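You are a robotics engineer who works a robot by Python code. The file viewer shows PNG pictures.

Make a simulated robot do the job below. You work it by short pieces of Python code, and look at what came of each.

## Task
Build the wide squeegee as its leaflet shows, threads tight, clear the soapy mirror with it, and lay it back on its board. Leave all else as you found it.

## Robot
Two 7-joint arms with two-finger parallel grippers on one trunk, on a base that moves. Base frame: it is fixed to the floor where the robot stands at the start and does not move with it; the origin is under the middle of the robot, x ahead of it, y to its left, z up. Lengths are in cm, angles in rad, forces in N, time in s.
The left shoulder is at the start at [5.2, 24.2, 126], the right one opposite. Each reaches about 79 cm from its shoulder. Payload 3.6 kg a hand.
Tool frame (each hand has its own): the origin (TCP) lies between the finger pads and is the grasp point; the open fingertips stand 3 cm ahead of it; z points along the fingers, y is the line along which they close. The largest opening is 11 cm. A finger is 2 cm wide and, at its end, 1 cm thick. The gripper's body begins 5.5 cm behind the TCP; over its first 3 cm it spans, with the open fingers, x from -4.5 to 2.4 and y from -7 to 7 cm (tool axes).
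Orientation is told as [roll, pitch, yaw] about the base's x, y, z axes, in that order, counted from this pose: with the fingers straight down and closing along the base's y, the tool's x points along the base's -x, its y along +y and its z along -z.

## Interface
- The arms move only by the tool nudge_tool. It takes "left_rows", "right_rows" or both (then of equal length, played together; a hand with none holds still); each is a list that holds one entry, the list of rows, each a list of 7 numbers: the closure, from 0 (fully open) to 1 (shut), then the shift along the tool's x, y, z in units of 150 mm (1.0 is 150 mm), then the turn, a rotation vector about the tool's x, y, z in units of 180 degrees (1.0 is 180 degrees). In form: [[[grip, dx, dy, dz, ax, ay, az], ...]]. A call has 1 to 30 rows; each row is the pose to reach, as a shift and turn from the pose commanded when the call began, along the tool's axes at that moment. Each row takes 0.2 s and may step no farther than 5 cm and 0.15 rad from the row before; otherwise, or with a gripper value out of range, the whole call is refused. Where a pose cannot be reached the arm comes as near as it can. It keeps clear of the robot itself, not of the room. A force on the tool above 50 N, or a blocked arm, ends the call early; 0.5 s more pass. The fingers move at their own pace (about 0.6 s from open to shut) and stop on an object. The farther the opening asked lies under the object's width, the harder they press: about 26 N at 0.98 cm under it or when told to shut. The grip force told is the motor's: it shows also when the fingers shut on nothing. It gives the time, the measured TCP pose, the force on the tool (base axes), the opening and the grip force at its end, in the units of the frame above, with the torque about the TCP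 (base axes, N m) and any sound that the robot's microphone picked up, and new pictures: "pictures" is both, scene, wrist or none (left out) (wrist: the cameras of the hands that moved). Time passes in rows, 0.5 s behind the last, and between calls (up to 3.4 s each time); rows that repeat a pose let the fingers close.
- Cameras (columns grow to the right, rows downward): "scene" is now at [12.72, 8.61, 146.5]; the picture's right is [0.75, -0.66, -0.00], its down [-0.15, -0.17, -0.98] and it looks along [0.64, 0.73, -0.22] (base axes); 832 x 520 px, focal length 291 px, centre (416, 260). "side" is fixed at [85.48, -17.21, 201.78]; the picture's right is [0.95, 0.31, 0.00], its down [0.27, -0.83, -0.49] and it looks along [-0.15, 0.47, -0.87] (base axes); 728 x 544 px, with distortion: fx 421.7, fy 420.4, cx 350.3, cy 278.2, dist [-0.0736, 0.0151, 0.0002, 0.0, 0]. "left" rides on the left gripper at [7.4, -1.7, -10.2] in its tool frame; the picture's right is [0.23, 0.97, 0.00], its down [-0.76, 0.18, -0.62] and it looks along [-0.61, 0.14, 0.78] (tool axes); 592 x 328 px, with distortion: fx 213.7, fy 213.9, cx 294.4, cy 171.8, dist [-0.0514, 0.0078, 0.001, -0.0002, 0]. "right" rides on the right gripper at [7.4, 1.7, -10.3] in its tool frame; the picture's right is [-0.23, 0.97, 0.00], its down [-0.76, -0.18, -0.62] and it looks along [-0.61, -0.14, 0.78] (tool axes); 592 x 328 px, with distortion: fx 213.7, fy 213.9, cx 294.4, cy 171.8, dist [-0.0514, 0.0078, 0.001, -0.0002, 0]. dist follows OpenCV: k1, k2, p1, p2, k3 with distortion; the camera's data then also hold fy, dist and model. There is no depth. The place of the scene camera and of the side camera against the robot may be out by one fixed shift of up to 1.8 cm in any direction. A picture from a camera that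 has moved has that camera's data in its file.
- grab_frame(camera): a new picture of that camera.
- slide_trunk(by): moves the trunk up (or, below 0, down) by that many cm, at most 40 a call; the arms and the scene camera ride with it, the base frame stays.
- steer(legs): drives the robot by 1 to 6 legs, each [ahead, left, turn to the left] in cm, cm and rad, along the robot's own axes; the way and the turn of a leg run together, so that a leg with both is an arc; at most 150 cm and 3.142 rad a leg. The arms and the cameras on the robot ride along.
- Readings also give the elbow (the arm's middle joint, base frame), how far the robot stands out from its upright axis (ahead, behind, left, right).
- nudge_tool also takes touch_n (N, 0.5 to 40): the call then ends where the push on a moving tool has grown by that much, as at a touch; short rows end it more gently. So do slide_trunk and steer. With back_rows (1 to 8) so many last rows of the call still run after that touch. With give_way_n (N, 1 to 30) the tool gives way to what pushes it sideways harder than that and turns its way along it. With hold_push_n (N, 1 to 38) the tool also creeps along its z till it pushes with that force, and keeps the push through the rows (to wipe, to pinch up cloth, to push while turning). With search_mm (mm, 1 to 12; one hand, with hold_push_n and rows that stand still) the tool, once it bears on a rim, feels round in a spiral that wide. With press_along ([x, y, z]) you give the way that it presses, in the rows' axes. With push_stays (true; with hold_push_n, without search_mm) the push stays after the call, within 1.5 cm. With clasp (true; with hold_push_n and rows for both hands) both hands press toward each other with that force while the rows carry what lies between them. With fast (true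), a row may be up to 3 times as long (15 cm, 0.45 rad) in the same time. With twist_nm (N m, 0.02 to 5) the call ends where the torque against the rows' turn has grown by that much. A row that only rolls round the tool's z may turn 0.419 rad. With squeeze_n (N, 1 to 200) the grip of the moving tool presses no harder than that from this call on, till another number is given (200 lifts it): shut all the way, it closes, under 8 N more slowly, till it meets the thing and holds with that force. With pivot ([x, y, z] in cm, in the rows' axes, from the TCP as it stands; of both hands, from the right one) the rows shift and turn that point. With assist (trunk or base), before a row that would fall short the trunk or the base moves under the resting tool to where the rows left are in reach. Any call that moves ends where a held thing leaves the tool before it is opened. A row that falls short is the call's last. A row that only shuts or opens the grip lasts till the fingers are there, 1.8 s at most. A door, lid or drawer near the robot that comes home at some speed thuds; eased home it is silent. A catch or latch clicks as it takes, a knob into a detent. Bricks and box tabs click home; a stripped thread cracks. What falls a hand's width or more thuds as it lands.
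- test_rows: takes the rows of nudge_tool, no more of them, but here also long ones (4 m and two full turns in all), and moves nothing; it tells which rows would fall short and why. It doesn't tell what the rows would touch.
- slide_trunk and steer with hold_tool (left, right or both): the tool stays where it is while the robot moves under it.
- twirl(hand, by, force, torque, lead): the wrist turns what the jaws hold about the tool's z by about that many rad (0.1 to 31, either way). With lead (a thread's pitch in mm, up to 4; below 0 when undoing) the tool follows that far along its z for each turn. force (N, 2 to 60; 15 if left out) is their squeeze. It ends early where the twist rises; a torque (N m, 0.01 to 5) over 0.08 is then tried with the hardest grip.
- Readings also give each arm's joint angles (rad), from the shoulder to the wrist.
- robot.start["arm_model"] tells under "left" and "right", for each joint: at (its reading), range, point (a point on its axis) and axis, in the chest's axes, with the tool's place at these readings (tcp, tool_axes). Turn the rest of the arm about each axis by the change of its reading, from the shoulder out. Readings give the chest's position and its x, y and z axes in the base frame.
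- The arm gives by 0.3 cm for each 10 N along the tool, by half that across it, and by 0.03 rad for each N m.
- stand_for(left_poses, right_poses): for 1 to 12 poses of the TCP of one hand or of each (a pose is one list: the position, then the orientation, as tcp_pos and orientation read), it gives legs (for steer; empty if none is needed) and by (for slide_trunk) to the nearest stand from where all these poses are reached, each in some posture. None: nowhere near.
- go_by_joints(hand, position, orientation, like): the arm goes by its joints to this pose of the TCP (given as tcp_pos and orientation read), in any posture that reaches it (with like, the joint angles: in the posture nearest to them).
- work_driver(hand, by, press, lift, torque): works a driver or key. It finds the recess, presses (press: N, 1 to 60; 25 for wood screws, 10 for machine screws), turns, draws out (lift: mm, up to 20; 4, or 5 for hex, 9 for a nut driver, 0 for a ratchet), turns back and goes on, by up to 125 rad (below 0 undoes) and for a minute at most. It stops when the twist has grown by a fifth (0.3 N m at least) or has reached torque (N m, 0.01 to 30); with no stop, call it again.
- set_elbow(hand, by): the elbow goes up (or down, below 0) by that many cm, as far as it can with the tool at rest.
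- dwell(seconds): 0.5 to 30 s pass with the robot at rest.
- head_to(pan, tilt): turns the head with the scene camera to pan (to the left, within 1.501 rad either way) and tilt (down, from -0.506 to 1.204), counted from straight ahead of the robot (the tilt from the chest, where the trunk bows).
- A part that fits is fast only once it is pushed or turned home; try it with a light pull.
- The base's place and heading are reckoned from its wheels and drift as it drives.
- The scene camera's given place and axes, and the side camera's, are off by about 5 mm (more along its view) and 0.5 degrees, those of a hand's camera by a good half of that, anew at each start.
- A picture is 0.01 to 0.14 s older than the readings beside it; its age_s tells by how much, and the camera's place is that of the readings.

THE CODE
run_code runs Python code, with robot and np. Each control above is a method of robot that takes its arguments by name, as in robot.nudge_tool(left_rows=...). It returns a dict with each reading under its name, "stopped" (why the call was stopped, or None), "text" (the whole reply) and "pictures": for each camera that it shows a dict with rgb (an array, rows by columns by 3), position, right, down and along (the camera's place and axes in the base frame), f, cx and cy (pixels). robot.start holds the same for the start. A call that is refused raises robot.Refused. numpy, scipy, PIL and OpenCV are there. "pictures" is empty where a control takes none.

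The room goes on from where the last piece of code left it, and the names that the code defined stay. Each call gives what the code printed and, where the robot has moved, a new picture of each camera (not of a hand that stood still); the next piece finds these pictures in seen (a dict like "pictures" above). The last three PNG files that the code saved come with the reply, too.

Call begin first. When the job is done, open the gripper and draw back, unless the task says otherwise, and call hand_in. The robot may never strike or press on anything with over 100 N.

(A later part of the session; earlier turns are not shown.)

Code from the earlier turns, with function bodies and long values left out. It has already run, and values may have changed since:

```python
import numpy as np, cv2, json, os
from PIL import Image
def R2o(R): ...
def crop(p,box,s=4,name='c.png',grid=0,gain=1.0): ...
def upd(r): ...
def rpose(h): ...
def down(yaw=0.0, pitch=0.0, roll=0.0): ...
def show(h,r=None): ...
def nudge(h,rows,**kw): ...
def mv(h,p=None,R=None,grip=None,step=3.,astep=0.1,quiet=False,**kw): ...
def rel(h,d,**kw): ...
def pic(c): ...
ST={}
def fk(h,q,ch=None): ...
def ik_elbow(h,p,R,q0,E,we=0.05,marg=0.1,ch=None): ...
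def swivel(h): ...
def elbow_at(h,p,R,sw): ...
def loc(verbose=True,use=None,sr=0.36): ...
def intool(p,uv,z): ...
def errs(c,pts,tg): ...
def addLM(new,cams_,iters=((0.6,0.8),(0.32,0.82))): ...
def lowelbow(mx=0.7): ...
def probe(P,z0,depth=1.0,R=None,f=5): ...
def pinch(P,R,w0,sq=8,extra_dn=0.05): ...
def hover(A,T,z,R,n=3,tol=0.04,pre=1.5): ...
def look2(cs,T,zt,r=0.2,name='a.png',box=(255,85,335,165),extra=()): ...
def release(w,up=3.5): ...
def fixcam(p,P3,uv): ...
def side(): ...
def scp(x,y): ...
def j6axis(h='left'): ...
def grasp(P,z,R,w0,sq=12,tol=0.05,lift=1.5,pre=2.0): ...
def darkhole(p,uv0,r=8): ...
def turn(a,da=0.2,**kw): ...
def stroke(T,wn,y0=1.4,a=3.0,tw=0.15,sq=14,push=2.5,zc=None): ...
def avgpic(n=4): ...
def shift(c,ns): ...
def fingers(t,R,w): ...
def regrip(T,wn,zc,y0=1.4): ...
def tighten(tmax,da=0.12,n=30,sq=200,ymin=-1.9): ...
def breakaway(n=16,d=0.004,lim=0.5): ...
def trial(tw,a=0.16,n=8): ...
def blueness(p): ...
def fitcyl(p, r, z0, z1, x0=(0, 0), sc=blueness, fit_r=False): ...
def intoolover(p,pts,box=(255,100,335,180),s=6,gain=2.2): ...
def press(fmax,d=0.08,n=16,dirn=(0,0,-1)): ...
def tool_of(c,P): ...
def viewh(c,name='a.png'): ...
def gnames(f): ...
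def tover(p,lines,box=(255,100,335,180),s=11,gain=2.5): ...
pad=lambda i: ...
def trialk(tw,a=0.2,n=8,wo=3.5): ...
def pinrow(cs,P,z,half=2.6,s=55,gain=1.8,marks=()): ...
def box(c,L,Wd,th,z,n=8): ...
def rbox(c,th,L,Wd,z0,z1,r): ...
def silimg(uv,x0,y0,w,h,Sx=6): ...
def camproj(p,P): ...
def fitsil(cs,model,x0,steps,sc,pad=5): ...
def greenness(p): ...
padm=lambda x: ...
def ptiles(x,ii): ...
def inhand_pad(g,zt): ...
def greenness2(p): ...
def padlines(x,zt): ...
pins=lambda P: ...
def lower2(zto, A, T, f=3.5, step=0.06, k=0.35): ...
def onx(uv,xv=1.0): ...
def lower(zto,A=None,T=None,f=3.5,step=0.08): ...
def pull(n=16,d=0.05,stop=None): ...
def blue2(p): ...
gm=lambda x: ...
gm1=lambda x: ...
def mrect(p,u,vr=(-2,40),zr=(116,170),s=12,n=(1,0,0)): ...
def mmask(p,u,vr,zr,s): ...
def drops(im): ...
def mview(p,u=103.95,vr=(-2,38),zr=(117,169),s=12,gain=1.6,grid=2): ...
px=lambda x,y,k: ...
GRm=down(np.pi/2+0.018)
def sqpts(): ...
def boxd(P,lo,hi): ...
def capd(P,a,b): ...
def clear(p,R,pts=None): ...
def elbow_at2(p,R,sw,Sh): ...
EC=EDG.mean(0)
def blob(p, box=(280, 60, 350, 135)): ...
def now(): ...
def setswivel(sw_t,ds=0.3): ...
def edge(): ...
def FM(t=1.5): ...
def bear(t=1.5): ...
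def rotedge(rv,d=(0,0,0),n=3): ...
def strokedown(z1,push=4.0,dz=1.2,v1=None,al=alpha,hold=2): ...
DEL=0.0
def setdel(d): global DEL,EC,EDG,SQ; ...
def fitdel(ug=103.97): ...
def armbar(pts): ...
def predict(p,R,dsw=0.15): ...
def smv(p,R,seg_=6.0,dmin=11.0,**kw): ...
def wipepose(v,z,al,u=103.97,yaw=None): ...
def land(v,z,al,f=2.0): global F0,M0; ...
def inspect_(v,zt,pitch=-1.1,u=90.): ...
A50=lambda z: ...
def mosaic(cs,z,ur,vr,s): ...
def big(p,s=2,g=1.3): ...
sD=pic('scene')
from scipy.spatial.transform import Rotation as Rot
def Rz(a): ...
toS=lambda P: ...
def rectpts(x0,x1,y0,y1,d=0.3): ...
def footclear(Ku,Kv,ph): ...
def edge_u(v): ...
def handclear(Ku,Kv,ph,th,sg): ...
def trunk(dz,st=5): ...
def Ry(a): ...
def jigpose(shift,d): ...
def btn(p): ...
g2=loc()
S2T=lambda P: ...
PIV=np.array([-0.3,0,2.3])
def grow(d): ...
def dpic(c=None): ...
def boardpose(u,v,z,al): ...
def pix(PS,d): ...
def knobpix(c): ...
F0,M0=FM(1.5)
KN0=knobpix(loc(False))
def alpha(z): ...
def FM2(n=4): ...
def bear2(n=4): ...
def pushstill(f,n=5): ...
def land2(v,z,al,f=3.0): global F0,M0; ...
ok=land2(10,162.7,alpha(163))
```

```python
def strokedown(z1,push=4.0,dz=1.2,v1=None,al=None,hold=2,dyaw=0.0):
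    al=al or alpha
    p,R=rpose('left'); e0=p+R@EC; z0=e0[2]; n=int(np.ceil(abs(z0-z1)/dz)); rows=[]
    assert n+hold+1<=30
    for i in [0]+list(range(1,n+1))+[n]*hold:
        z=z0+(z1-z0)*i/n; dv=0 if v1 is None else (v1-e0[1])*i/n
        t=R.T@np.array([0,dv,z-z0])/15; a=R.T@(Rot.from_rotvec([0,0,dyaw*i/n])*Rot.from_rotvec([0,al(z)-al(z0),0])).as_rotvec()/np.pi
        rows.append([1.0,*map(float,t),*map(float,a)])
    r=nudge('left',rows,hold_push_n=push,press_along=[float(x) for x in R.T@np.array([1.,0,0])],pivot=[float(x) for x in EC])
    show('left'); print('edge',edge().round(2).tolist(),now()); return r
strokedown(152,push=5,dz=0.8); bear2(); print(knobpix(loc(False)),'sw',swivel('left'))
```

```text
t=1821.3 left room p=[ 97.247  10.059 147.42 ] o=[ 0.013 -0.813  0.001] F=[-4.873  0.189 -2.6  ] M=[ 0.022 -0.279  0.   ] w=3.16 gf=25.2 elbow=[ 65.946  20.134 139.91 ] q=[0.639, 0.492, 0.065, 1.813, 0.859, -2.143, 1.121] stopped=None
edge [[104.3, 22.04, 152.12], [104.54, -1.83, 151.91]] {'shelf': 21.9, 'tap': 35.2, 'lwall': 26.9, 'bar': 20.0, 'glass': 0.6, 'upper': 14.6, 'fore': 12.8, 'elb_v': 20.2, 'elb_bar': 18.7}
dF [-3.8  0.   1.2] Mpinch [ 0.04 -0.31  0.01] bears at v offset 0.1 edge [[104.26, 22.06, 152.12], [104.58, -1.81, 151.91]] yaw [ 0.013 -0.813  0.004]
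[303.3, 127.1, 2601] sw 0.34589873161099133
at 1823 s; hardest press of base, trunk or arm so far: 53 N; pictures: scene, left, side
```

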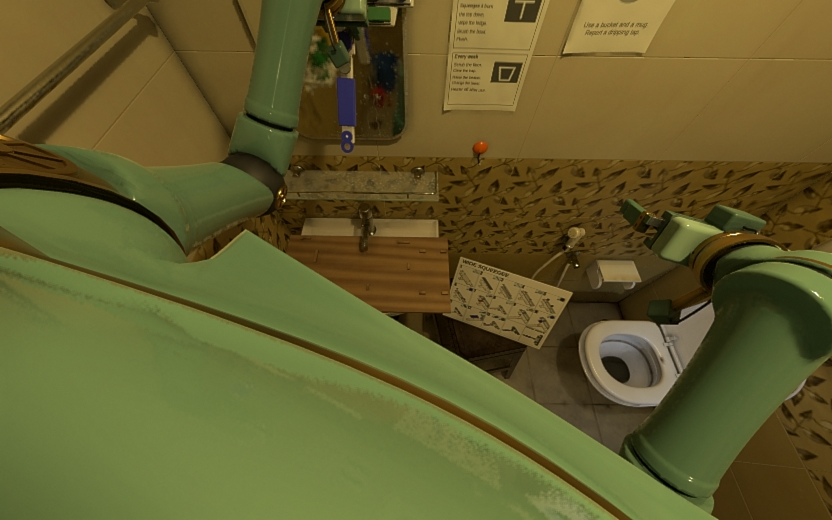

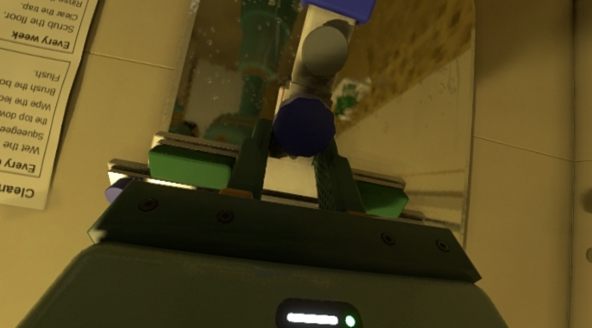

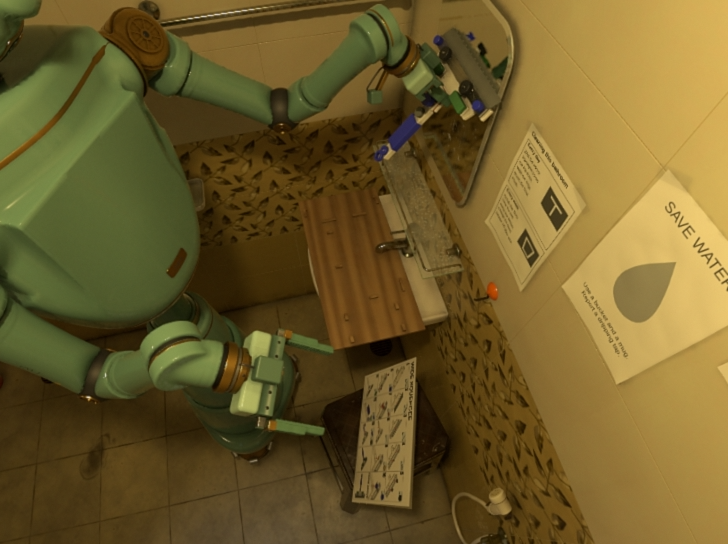

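```python
def curalpha(): return np.pi/2+R2o(rpose('left')[1])[1]-DEL
def stroke(z1,a1,push=4.5,dz=0.8,v1=None,hold=1,dyaw=0.0):
    z0=edge()[:,2].mean(); a0=curalpha(); lo,hi=(z1,z0)
    return strokedown(z1,push,dz,v1,al=lambda z:np.interp(z,[lo,hi],[np.radians(a1),a0]),hold=hold,dyaw=dyaw)
fitdel(103.97); print(np.degrees(curalpha()))
stroke(134,40,4.5); bear2(); print(knobpix(loc(False)),'sw',swivel('left'))
```

```text
tipped in hand 0.143
35.21248975266373
t=1828.6 left room p=[ 97.205   9.909 129.56 ] o=[ 0.007 -0.726  0.004] F=[-2.419  0.026 -2.8  ] M=[-0.029 -0.168  0.01 ] w=3.17 gf=25.0 elbow=[ 60.479  23.523 135.15 ] q=[0.349, 0.504, -0.023, 1.618, 0.607, -1.587, 1.012] stopped=None
edge [[104.23, 21.89, 133.99], [104.44, -1.98, 133.86]] {'shelf': 8.1, 'tap': 18.2, 'lwall': 27.0, 'bar': 26.4, 'glass': 0.7, 'upper': 27.3, 'fore': 12.5, 'elb_v': 23.6, 'elb_bar': 18.3}
dF [-2.6  0.4 -0.2] Mpinch [ 0.   -0.22  0.02] bears at v offset 1.0 edge [[104.27, 21.88, 133.95], [104.42, -1.99, 133.86]] yaw [ 0.005 -0.724  0.003]
[304.0, 124.4, 2553] sw 0.5167376685648714
at 1831 s; hardest press of base, trunk or arm so far: 53 N; pictures: scene, left, side
```

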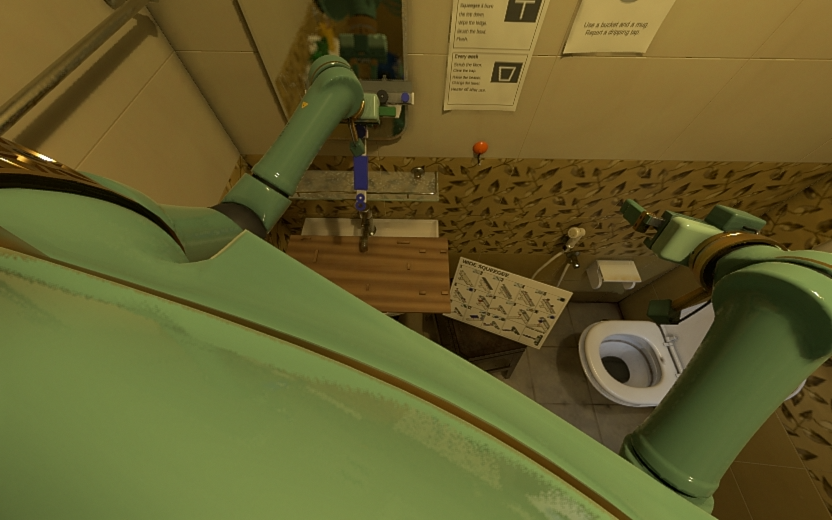

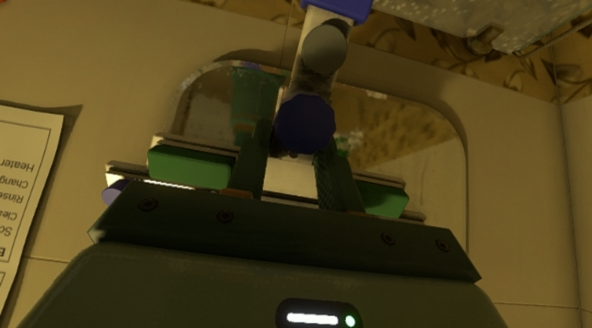

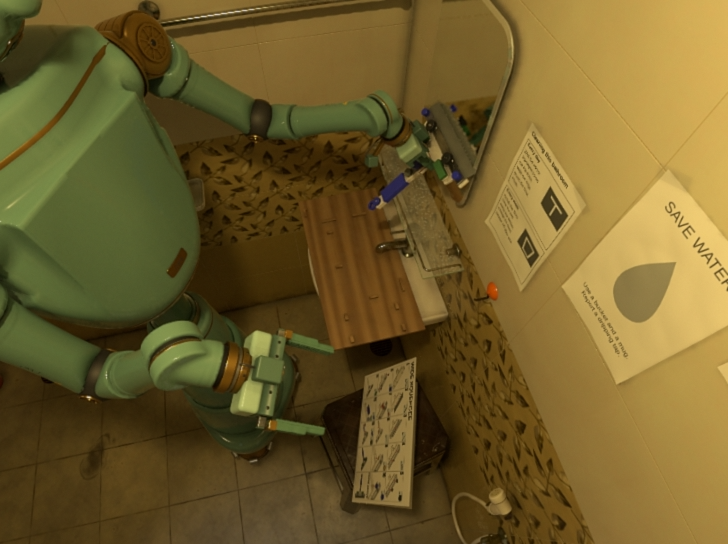

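```python
cN=loc(False); upd(robot.head_to(pan=0.7,tilt=0.5)); sN=pic('scene')
Image.fromarray(np.vstack([crop(x,(90,0,450,230),4,None,gain=2.0,grid=20) for x in (g2,cN)])).save('a.png')
Image.fromarray(np.hstack([mview(p,vr=(-2,34),zr=(117,166),s=18,gain=2) for p in (sD,sN)])).save('b.png')
```

```text
at 1832 s; hardest press of base, trunk or arm so far: 53 N; pictures: scene, side, a.png, b.png
```

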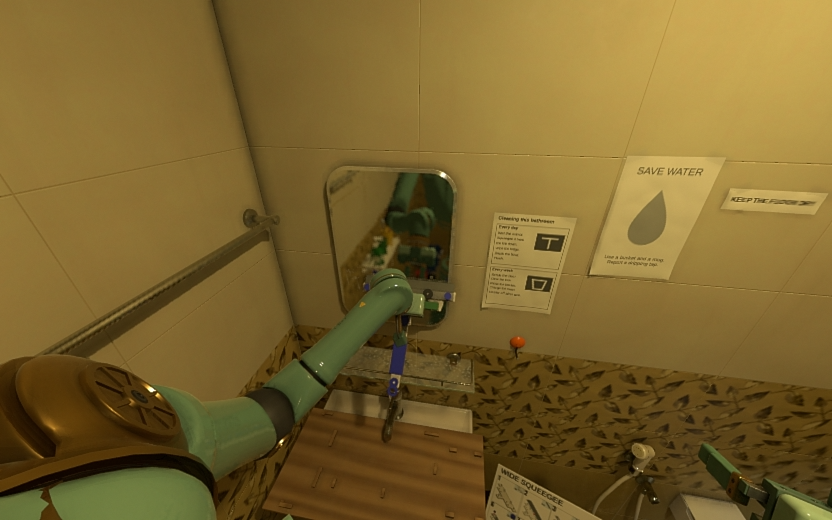

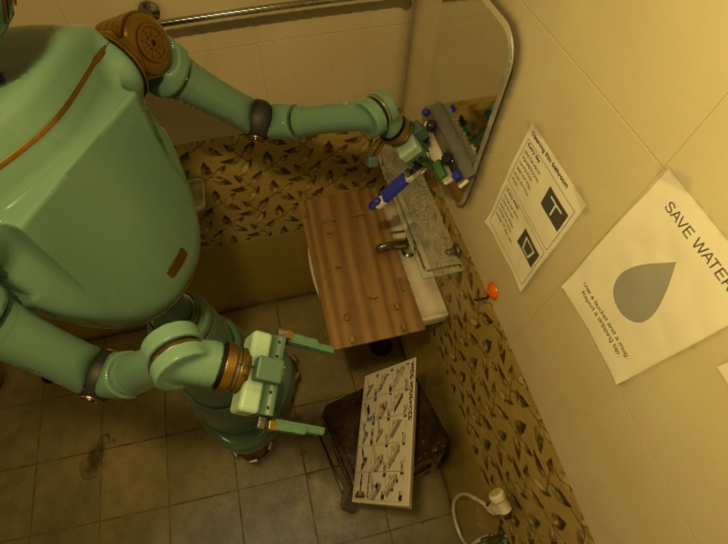

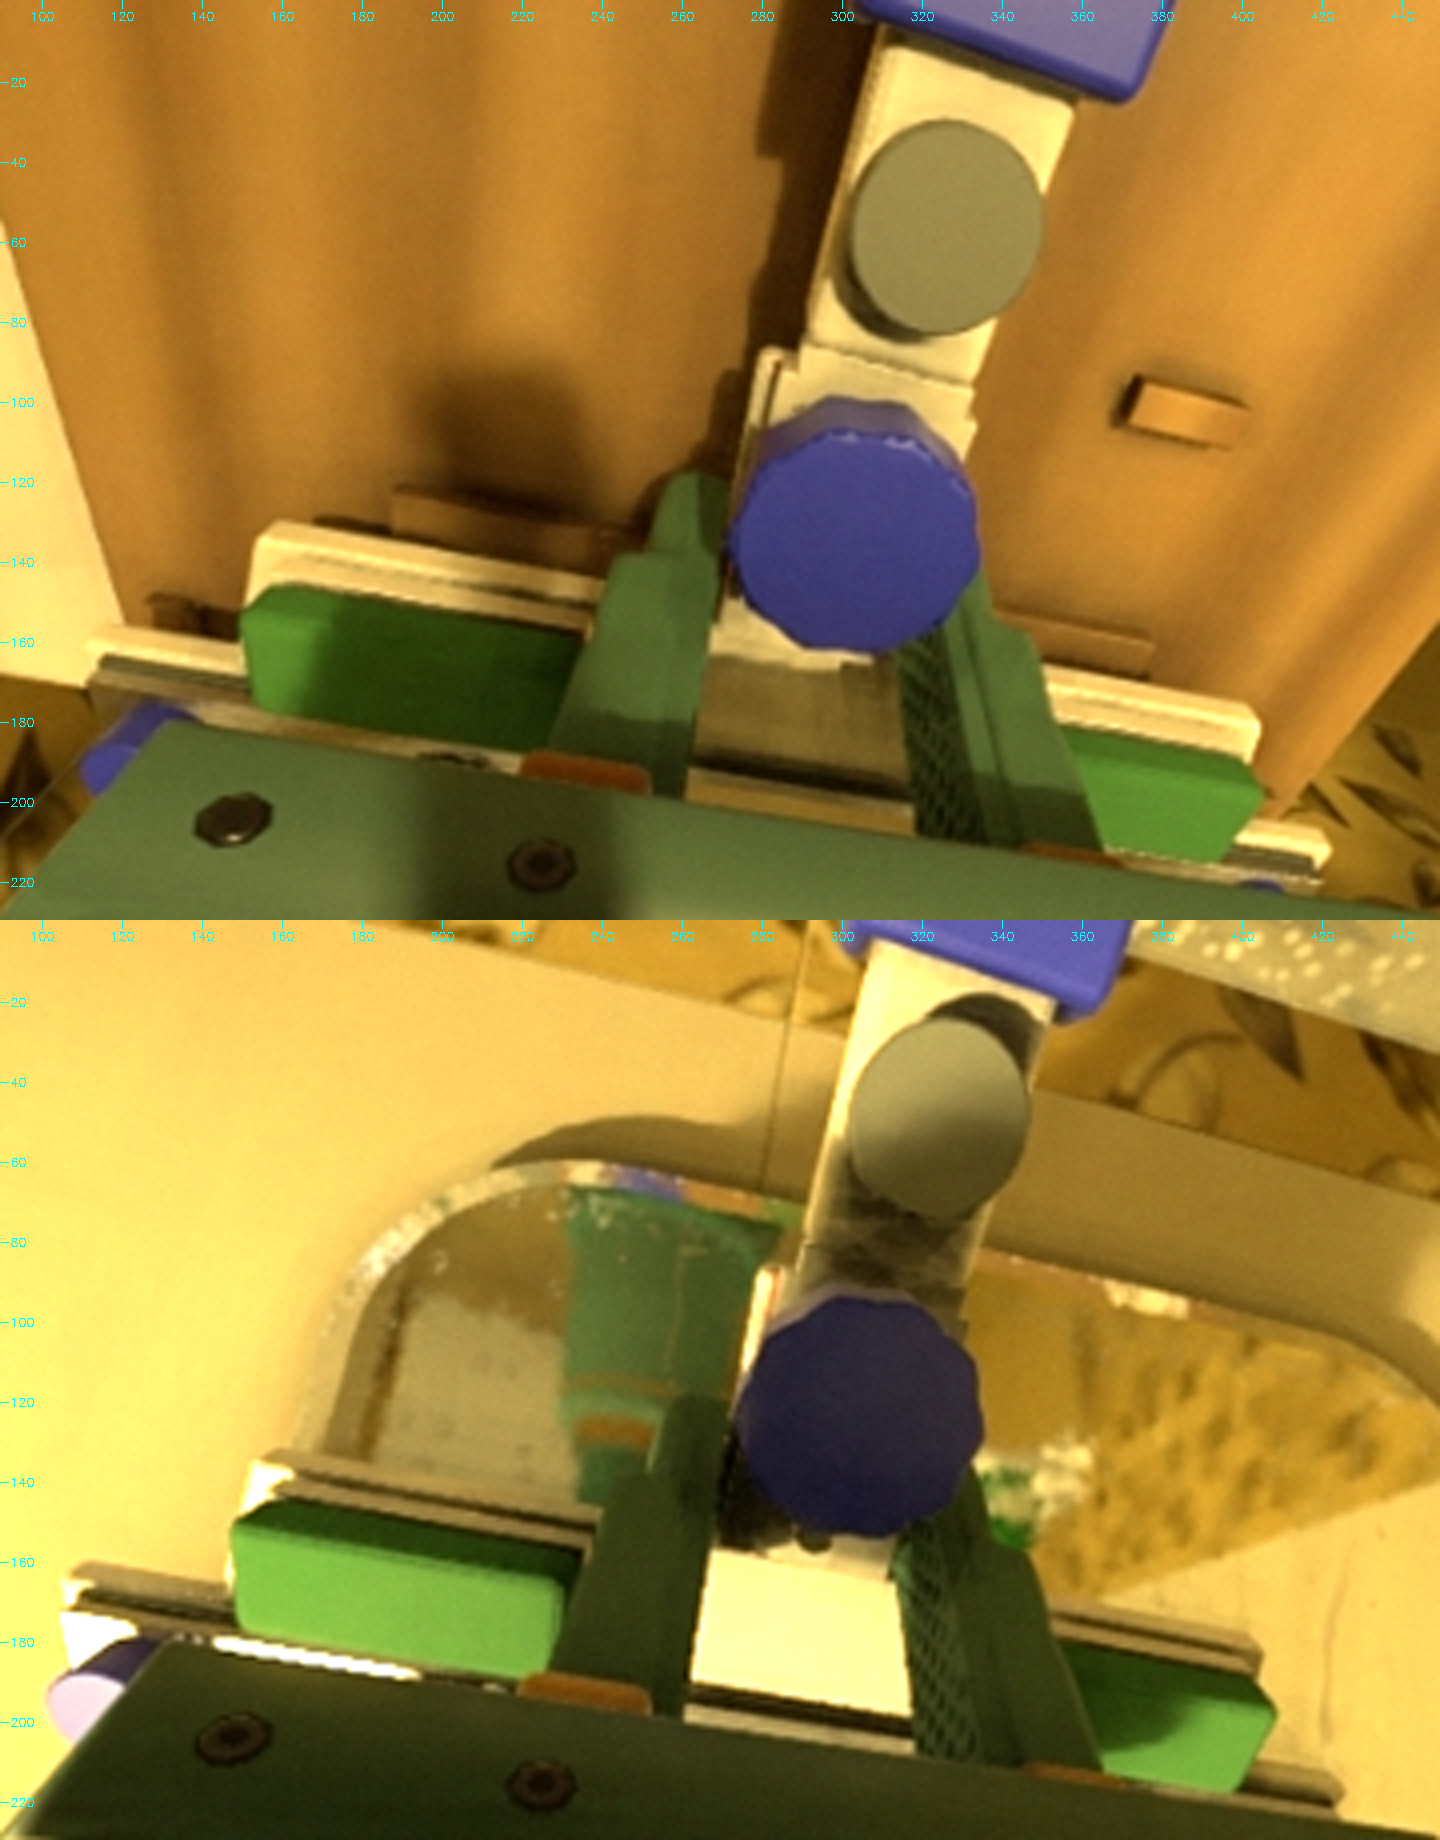

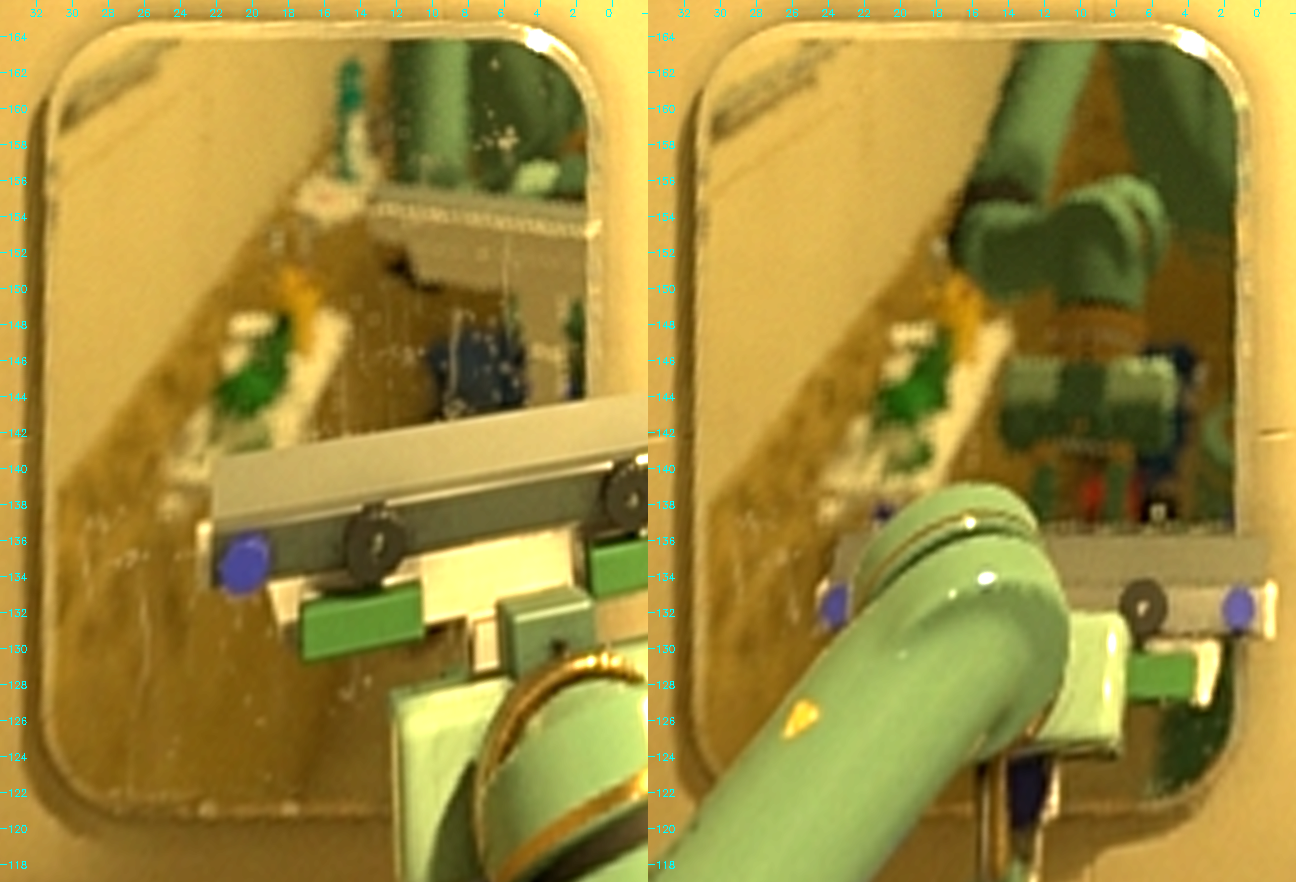

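```python
fitdel(103.97); print(np.degrees(curalpha()))
stroke(119.3,55,4.5,dz=0.6); bear2(); print(knobpix(loc(False)),'sw',swivel('left'))
fitdel(103.97); print(np.degrees(curalpha()),now())
rel('left',(-3,0,0.5),step=0.5); 
smv((88,10,128),down(0,-0.6)); 
cI=loc(False); Image.fromarray(mview(cI,vr=(-2,34),zr=(116,140),s=30,gain=2)).save('a.png')
```

```text
tipped in hand 0.204
36.8113731231145
t=1837.7 left room p=[ 96.335   9.967 116.95 ] o=[ 0.009 -0.406  0.006] F=[-1.969 -1.976 -2.   ] M=[ 0.113 -0.182  0.23 ] w=3.17 gf=25.1 elbow=[ 61.715  20.33  135.93 ] q=[0.45, 0.438, -0.079, 1.159, 0.679, -1.482, 0.876] stopped=None
edge [[104.11, 21.97, 119.37], [104.34, -1.9, 119.17]] {'shelf': 2.6, 'tap': 13.5, 'lwall': 27.0, 'bar': 33.6, 'glass': 1.2, 'upper': 29.4, 'fore': 12.2, 'elb_v': 20.4, 'elb_bar': 20.6}
dF [-1.7 -0.1  1. ] Mpinch [ 0.12 -0.17  0.21] bears at v offset 12.2 edge [[104.11, 21.98, 119.33], [104.33, -1.89, 119.15]] yaw [ 0.008 -0.405  0.006]
[304.9, 118.7, 2772] sw 0.49316063165971863
tipped in hand 0.261
51.85789089220073 {'shelf': 2.3, 'tap': 12.6, 'lwall': 27.0, 'bar': 33.6, 'glass': 1.4, 'upper': 30.3, 'fore': 12.0, 'elb_v': 20.4, 'elb_bar': 20.6}
t=1841.6 left room p=[ 93.336  10.09  117.29 ] o=[ 0.004 -0.4    0.01 ] F=[ 0.   0.  -3.1] M=[-0.005 -0.009  0.01 ] w=3.17 gf=25.0 elbow=[ 59.432  21.656 134.27 ] q=[0.339, 0.433, -0.04, 1.342, 0.705, -1.583, 0.951] stopped=None
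t=1844.2 left room p=[ 87.9   10.03 128.05] o=[ 0.001 -0.602 -0.004] F=[-0.512 -0.28  -3.7  ] M=[-0.028  0.051 -0.03 ] w=3.16 gf=25.3 elbow=[ 54.542  24.151 132.16 ] q=[0.136, 0.415, 0.077, 1.934, 0.733, -1.888, 1.129] stopped=None
   swivel 0.44 bar 22.3
at 1844 s; hardest press of base, trunk or arm so far: 53 N; pictures: scene, left, side, a.png
```

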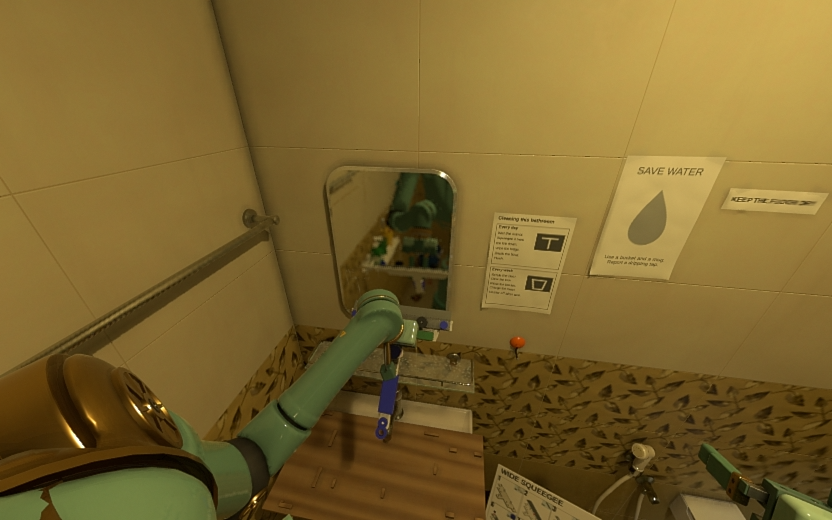

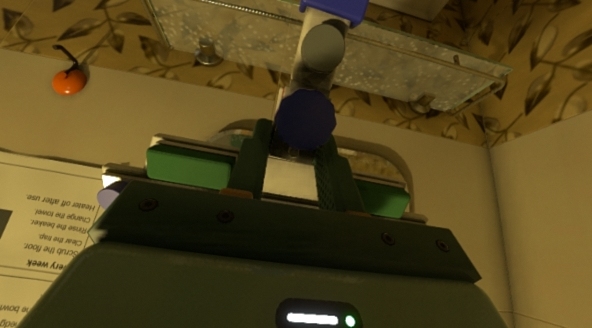

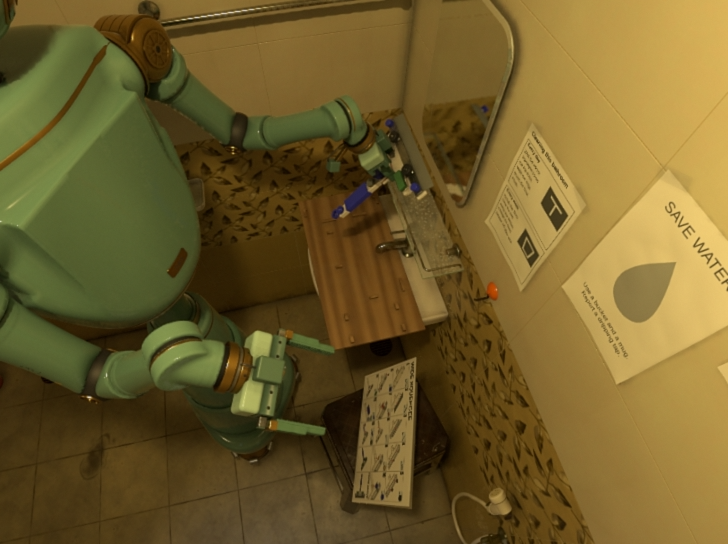

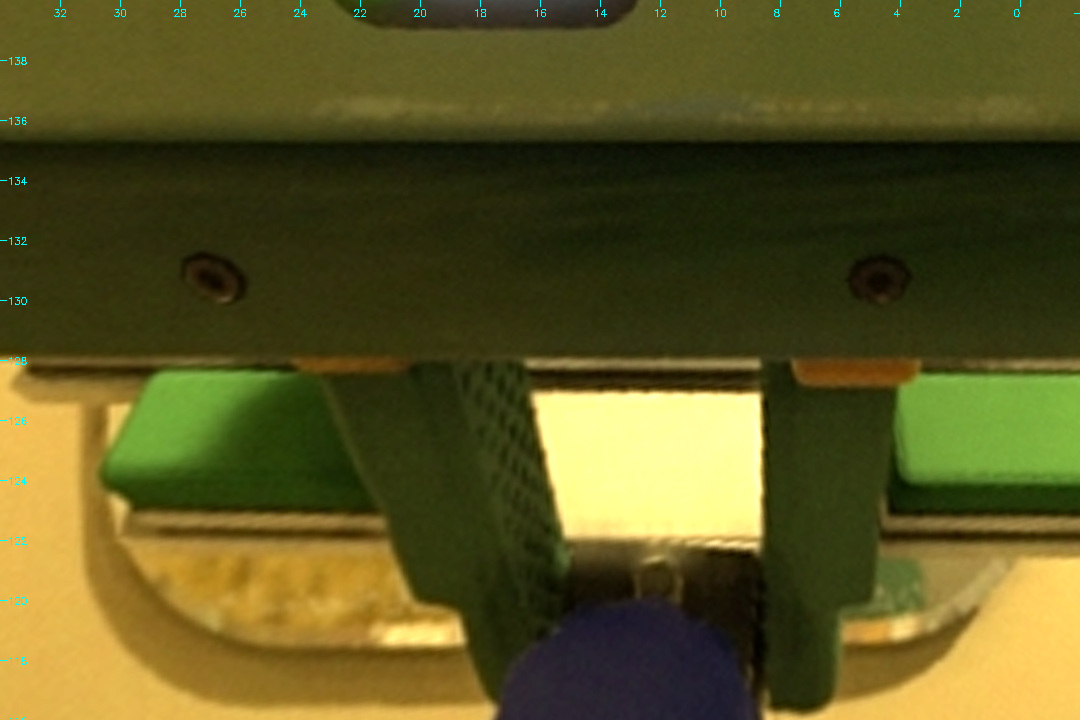

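```python
setdel(0.27)
smv((86,14,138),down(0,-0.8)); print(now()); cI=loc(False)
smv((86,19,137),down(0,-0.8)); cJ=loc(False)
Image.fromarray(np.vstack([mview(c,vr=(-2,33),zr=(116,136),s=36,gain=2) for c in (cI,cJ)])).save('a.png')
```

```text
t=1846.8 left room p=[ 86.108  14.093 138.04 ] o=[-0.006 -0.8    0.003] F=[-0.402  0.699 -4.2  ] M=[-0.032 -0.016 -0.02 ] w=3.16 gf=24.8 elbow=[ 54.17   26.779 133.02 ] q=[0.075, 0.473, 0.244, 2.243, 0.841, -2.03, 1.15] stopped=None
   swivel 0.46 bar 20.8
{'shelf': 18.1, 'tap': 27.2, 'lwall': 22.9, 'bar': 18.1, 'glass': 12.7, 'upper': 21.1, 'fore': 11.9, 'elb_v': 27.0, 'elb_bar': 17.5}
t=1848.0 left room p=[ 85.981  19.    136.97 ] o=[ 0.003 -0.798  0.002] F=[-0.036  0.137 -3.2  ] M=[-0.016  0.032  0.03 ] w=3.16 gf=25.3 elbow=[ 51.378  30.362 133.67 ] q=[-0.061, 0.531, 0.391, 2.236, 0.885, -1.895, 1.052] stopped=None
   swivel 0.54 bar 18.6
at 1848 s; hardest press of base, trunk or arm so far: 53 N; pictures: scene, left, side, a.png
```

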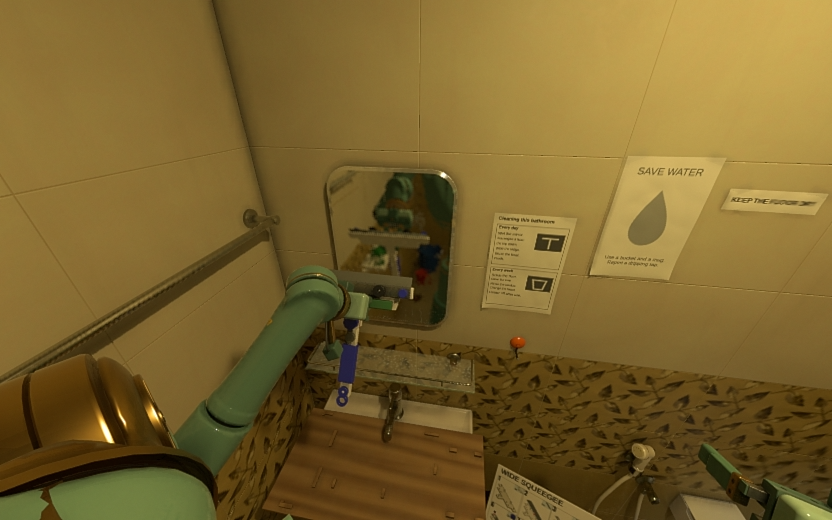

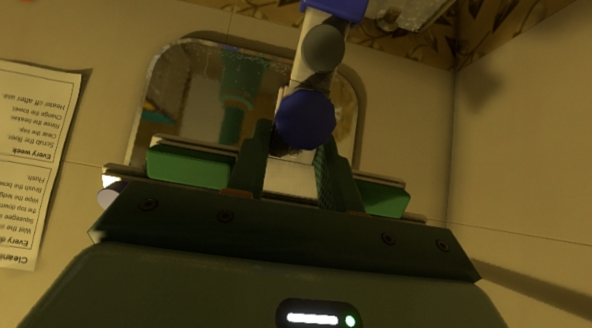

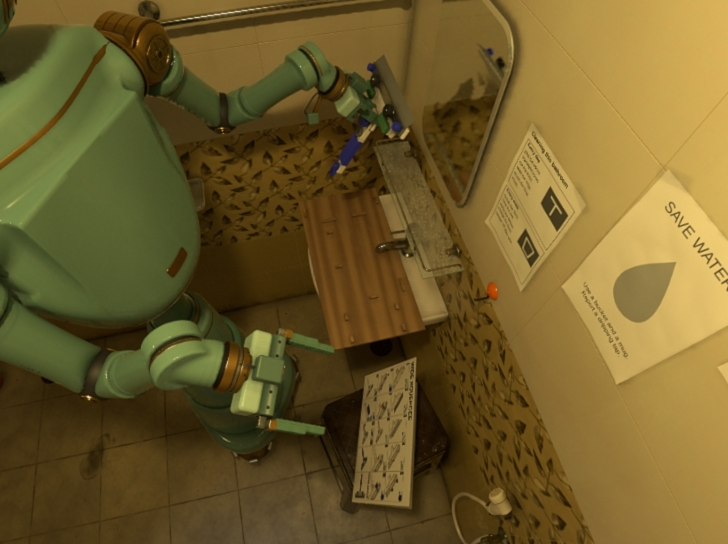

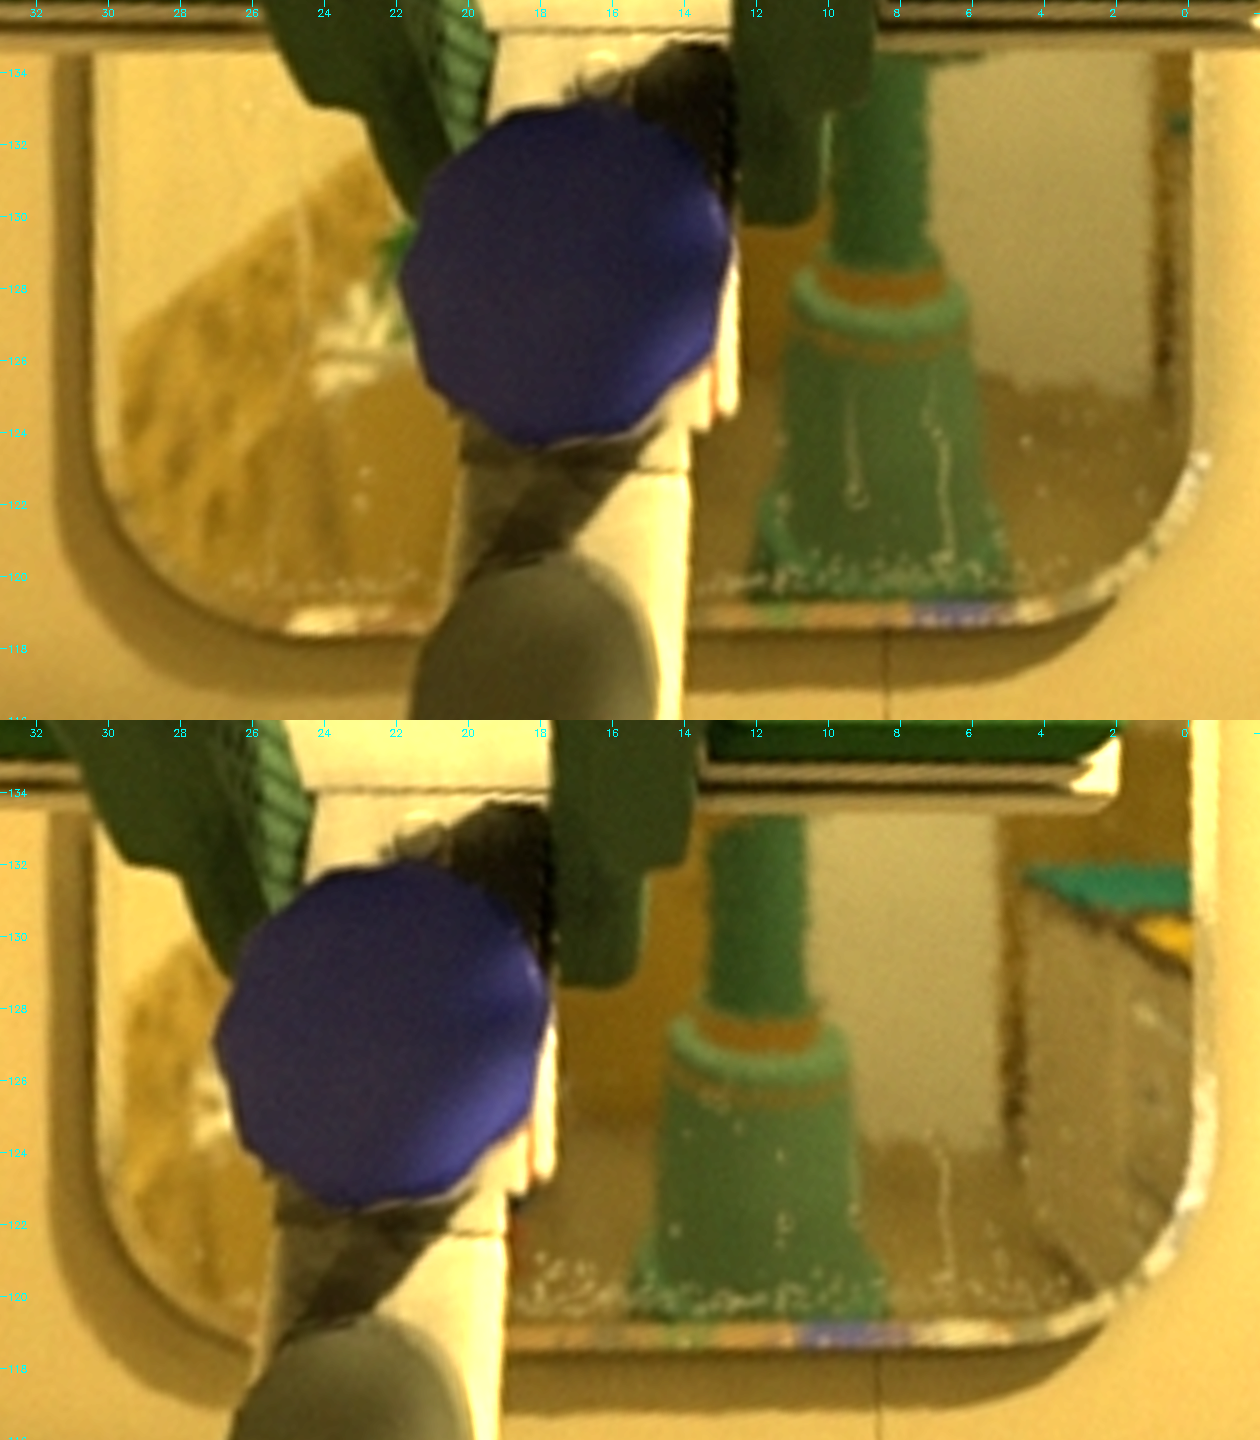

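```python
for al_ in (41,36):
 for z in (162.7,150,130):
  for sw in (0.3,0.6):
    p,R=wipepose(19.5,z,np.radians(al_)); q,e=ik_elbow('left',p,R,np.array([0.4,0.5,0.2,1.9,0.9,-2.2,1.1]),elbow_at('left',p,R,sw),marg=0.02); pts=fk('left',q)[2]; c=clear(p,R,pts)
    print(al_,z,sw,p.round(1),q.round(2),'bar %.1f'%armbar(pts),{k:c[k] for k in ('shelf','glass','upper','fore','elb_v')})
```

```text
41 162.7 0.3 [ 97.   19.4 158.6] [ 1.01  0.8  -0.    1.58  1.74 -2.81  1.56] bar 16.3 {'shelf': 32.9, 'glass': 1.1, 'upper': 8.7, 'fore': 9.7, 'elb_v': 26.1}
41 162.7 0.6 [ 97.   19.4 158.6] [ 1.03  0.93 -0.15  1.58  1.73 -2.6   1.5 ] bar 13.4 {'shelf': 32.9, 'glass': 1.1, 'upper': 11.2, 'fore': 11.7, 'elb_v': 29.2}
41 150 0.3 [ 97.   19.4 145.9] [ 0.63  0.61  0.26  1.69  1.2  -2.39  1.11] bar 19.8 {'shelf': 21.0, 'glass': 1.1, 'upper': 13.6, 'fore': 11.9, 'elb_v': 24.1}
41 150 0.6 [ 97.   19.4 145.9] [ 0.58  0.82  0.09  1.69  1.34 -2.22  1.22] bar 14.5 {'shelf': 21.0, 'glass': 1.1, 'upper': 16.8, 'fore': 11.9, 'elb_v': 29.6}
41 130 0.3 [ 97.   19.4 125.9] [ 0.3   0.43  0.34  1.51  0.69 -1.62  0.65] bar 22.9 {'shelf': 6.2, 'glass': 1.1, 'upper': 27.5, 'fore': 11.9, 'elb_v': 23.0}
41 130 0.6 [ 97.   19.4 125.9] [ 0.25  0.62  0.14  1.51  0.82 -1.54  0.83] bar 19.3 {'shelf': 6.2, 'glass': 1.1, 'upper': 29.1, 'fore': 11.9, 'elb_v': 28.0}
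36 162.7 0.3 [ 97.4  19.4 158.1] [ 0.94  0.71  0.12  1.65  1.49 -2.69  1.36] bar 18.3 {'shelf': 30.8, 'glass': 1.0, 'upper': 9.7, 'fore': 10.7, 'elb_v': 24.3}
36 162.7 0.6 [ 97.4  19.4 158.1] [ 0.93  0.93 -0.08  1.65  1.57 -2.44  1.38] bar 12.8 {'shelf': 30.8, 'glass': 1.0, 'upper': 13.3, 'fore': 11.9, 'elb_v': 29.6}
36 150 0.3 [ 97.4  19.4 145.4] [ 0.57  0.59  0.29  1.74  1.07 -2.23  1.  ] bar 20.1 {'shelf': 18.7, 'glass': 1.0, 'upper': 16.3, 'fore': 11.9, 'elb_v': 24.2}
36 150 0.6 [ 97.4  19.4 145.4] [ 0.51  0.81  0.13  1.74  1.2  -2.08  1.13] bar 15.0 {'shelf': 18.7, 'glass': 1.0, 'upper': 19.3, 'fore': 11.9, 'elb_v': 29.9}
36 130 0.3 [ 97.4  19.4 125.4] [ 0.26  0.4   0.35  1.52  0.6  -1.47  0.59] bar 23.0 {'shelf': 4.2, 'glass': 1.0, 'upper': 30.2, 'fore': 11.9, 'elb_v': 23.0}
36 130 0.6 [ 97.4  19.4 125.4] [ 0.21  0.6   0.15  1.52  0.71 -1.41  0.79] bar 19.5 {'shelf': 4.2, 'glass': 1.0, 'upper': 31.5, 'fore': 11.9, 'elb_v': 28.0}
at 1848 s; hardest press of base, trunk or arm so far: 53 N; pictures: none, as the robot has not moved
```

```python
smv((89,17,150),down(0,-0.8)); 
if swivel('left')>0.5: upd(robot.set_elbow(hand='left',by=-1.5))
ok=land2(19.5,162.6,np.radians(38)); print('sw',swivel('left'))
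if ok:
    pushstill(4.3); bear2(); print(knobpix(loc(False)),now(),'sw',swivel('left'))
```

```text
t=1851.1 left room p=[ 89.01   17.029 149.9  ] o=[ 0.008 -0.798  0.003] F=[ 0.592  0.812 -3.1  ] M=[-0.007  0.027 -0.03 ] w=3.16 gf=25.2 elbow=[ 63.392  28.237 139.53 ] q=[0.412, 0.688, 0.272, 2.178, 1.375, -2.512, 1.447] stopped=None
   swivel 0.47 bar 17.6
t=1855.2 left room p=[ 94.736  19.423 158.03 ] o=[ 0.008 -0.639  0.004] F=[-0.28   0.512 -2.7  ] M=[ 0.017  0.048 -0.01 ] w=3.16 gf=24.6 elbow=[ 68.756  31.399 151.76 ] q=[0.908, 0.986, -0.093, 1.74, 1.765, -2.578, 1.564] stopped=None
   swivel 0.66 bar 11.2
touch True [[103.81, 31.47, 162.84], [104.04, 7.6, 162.87]]
sw 0.633586785834543
dF [-3.5 -1.  -0.1] Mpinch [ 0.02 -0.25  0.17] bears at v offset 4.2 edge [[103.76, 31.38, 162.99], [103.95, 7.51, 163.09]] yaw [-0.005 -0.638  0.011]
[304.6, 119.2, 2769] {'shelf': 32.0, 'tap': 45.7, 'lwall': 17.6, 'bar': 12.5, 'glass': 1.1, 'upper': 13.0, 'fore': 11.9, 'elb_v': 30.0, 'elb_bar': 6.0} sw 0.6277221848886555
at 1865 s; hardest press of base, trunk or arm so far: 53 N; pictures: scene, left, side
```

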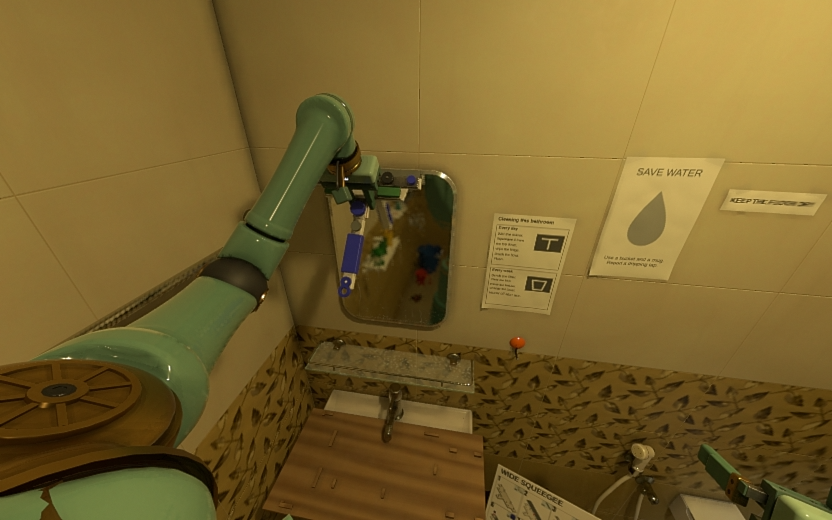

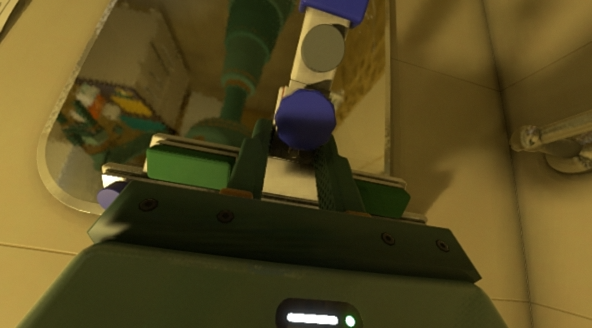

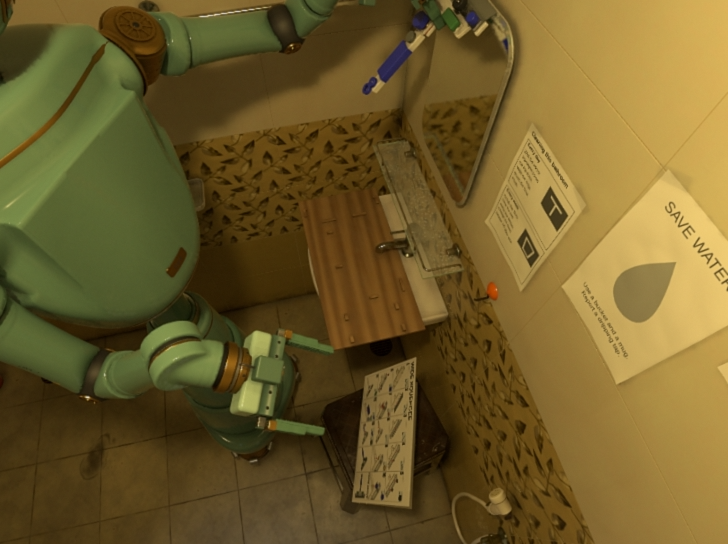

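```python
def barnow(): return round(armbar(fk('left',ST['left_joint angles'])[2]),1)
stroke(156,38,4.3,dz=0.9,dyaw=0.002); print(knobpix(loc(False)),'sw %.2f'%swivel('left'),barnow()); bear2(2)
if barnow()>11:
    stroke(146,39,4.3,dz=0.9); print(knobpix(loc(False)),'sw %.2f'%swivel('left'),barnow()); bear2(2)
```

```text
t=1867.1 left room p=[ 97.156  19.36  151.64 ] o=[-0.001 -0.648  0.012] F=[-3.858 -0.057 -2.5  ] M=[ 0.104 -0.316  0.06 ] w=3.16 gf=25.5 elbow=[ 67.32   30.827 148.11 ] q=[0.703, 0.941, -0.023, 1.705, 1.443, -2.234, 1.297] stopped=None
edge [[103.73, 31.39, 156.12], [104.0, 7.52, 156.14]] {'shelf': 25.1, 'tap': 38.7, 'lwall': 17.6, 'bar': 10.6, 'glass': 1.1, 'upper': 17.1, 'fore': 12.0, 'elb_v': 31.4, 'elb_bar': 5.2}
[304.3, 118.0, 2744] sw 0.69 11.4
dF [-3.9 -0.6  1.7] Mpinch [ 0.06 -0.4   0.08] bears at v offset 1.6 edge [[103.76, 31.38, 156.06], [104.01, 7.51, 156.08]] yaw [-0.001 -0.645  0.011]
t=1871.3 left room p=[ 97.227  19.342 141.44 ] o=[-0.006 -0.616  0.009] F=[-1.752 -1.407 -2.3  ] M=[-0.009 -0.134 -0.04 ] w=3.17 gf=25.5 elbow=[ 63.725  32.11  143.75 ] q=[0.431, 0.888, 0.037, 1.702, 1.222, -1.93, 1.148] stopped=None
edge [[104.01, 31.35, 145.65], [104.15, 7.48, 145.77]] {'shelf': 16.3, 'tap': 29.2, 'lwall': 17.6, 'bar': 12.1, 'glass': 1.0, 'upper': 22.4, 'fore': 11.9, 'elb_v': 32.1, 'elb_bar': 6.6}
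[303.9, 115.8, 2545] sw 0.76 12.7
dF [-2.2 -0.2  0. ] Mpinch [-0.01 -0.18  0.03] bears at v offset 1.4 edge [[104.0, 31.36, 145.67], [104.16, 7.49, 145.78]] yaw [-0.006 -0.614  0.01 ]
at 1872 s; hardest press of base, trunk or arm so far: 53 N; pictures: scene, left, side
```

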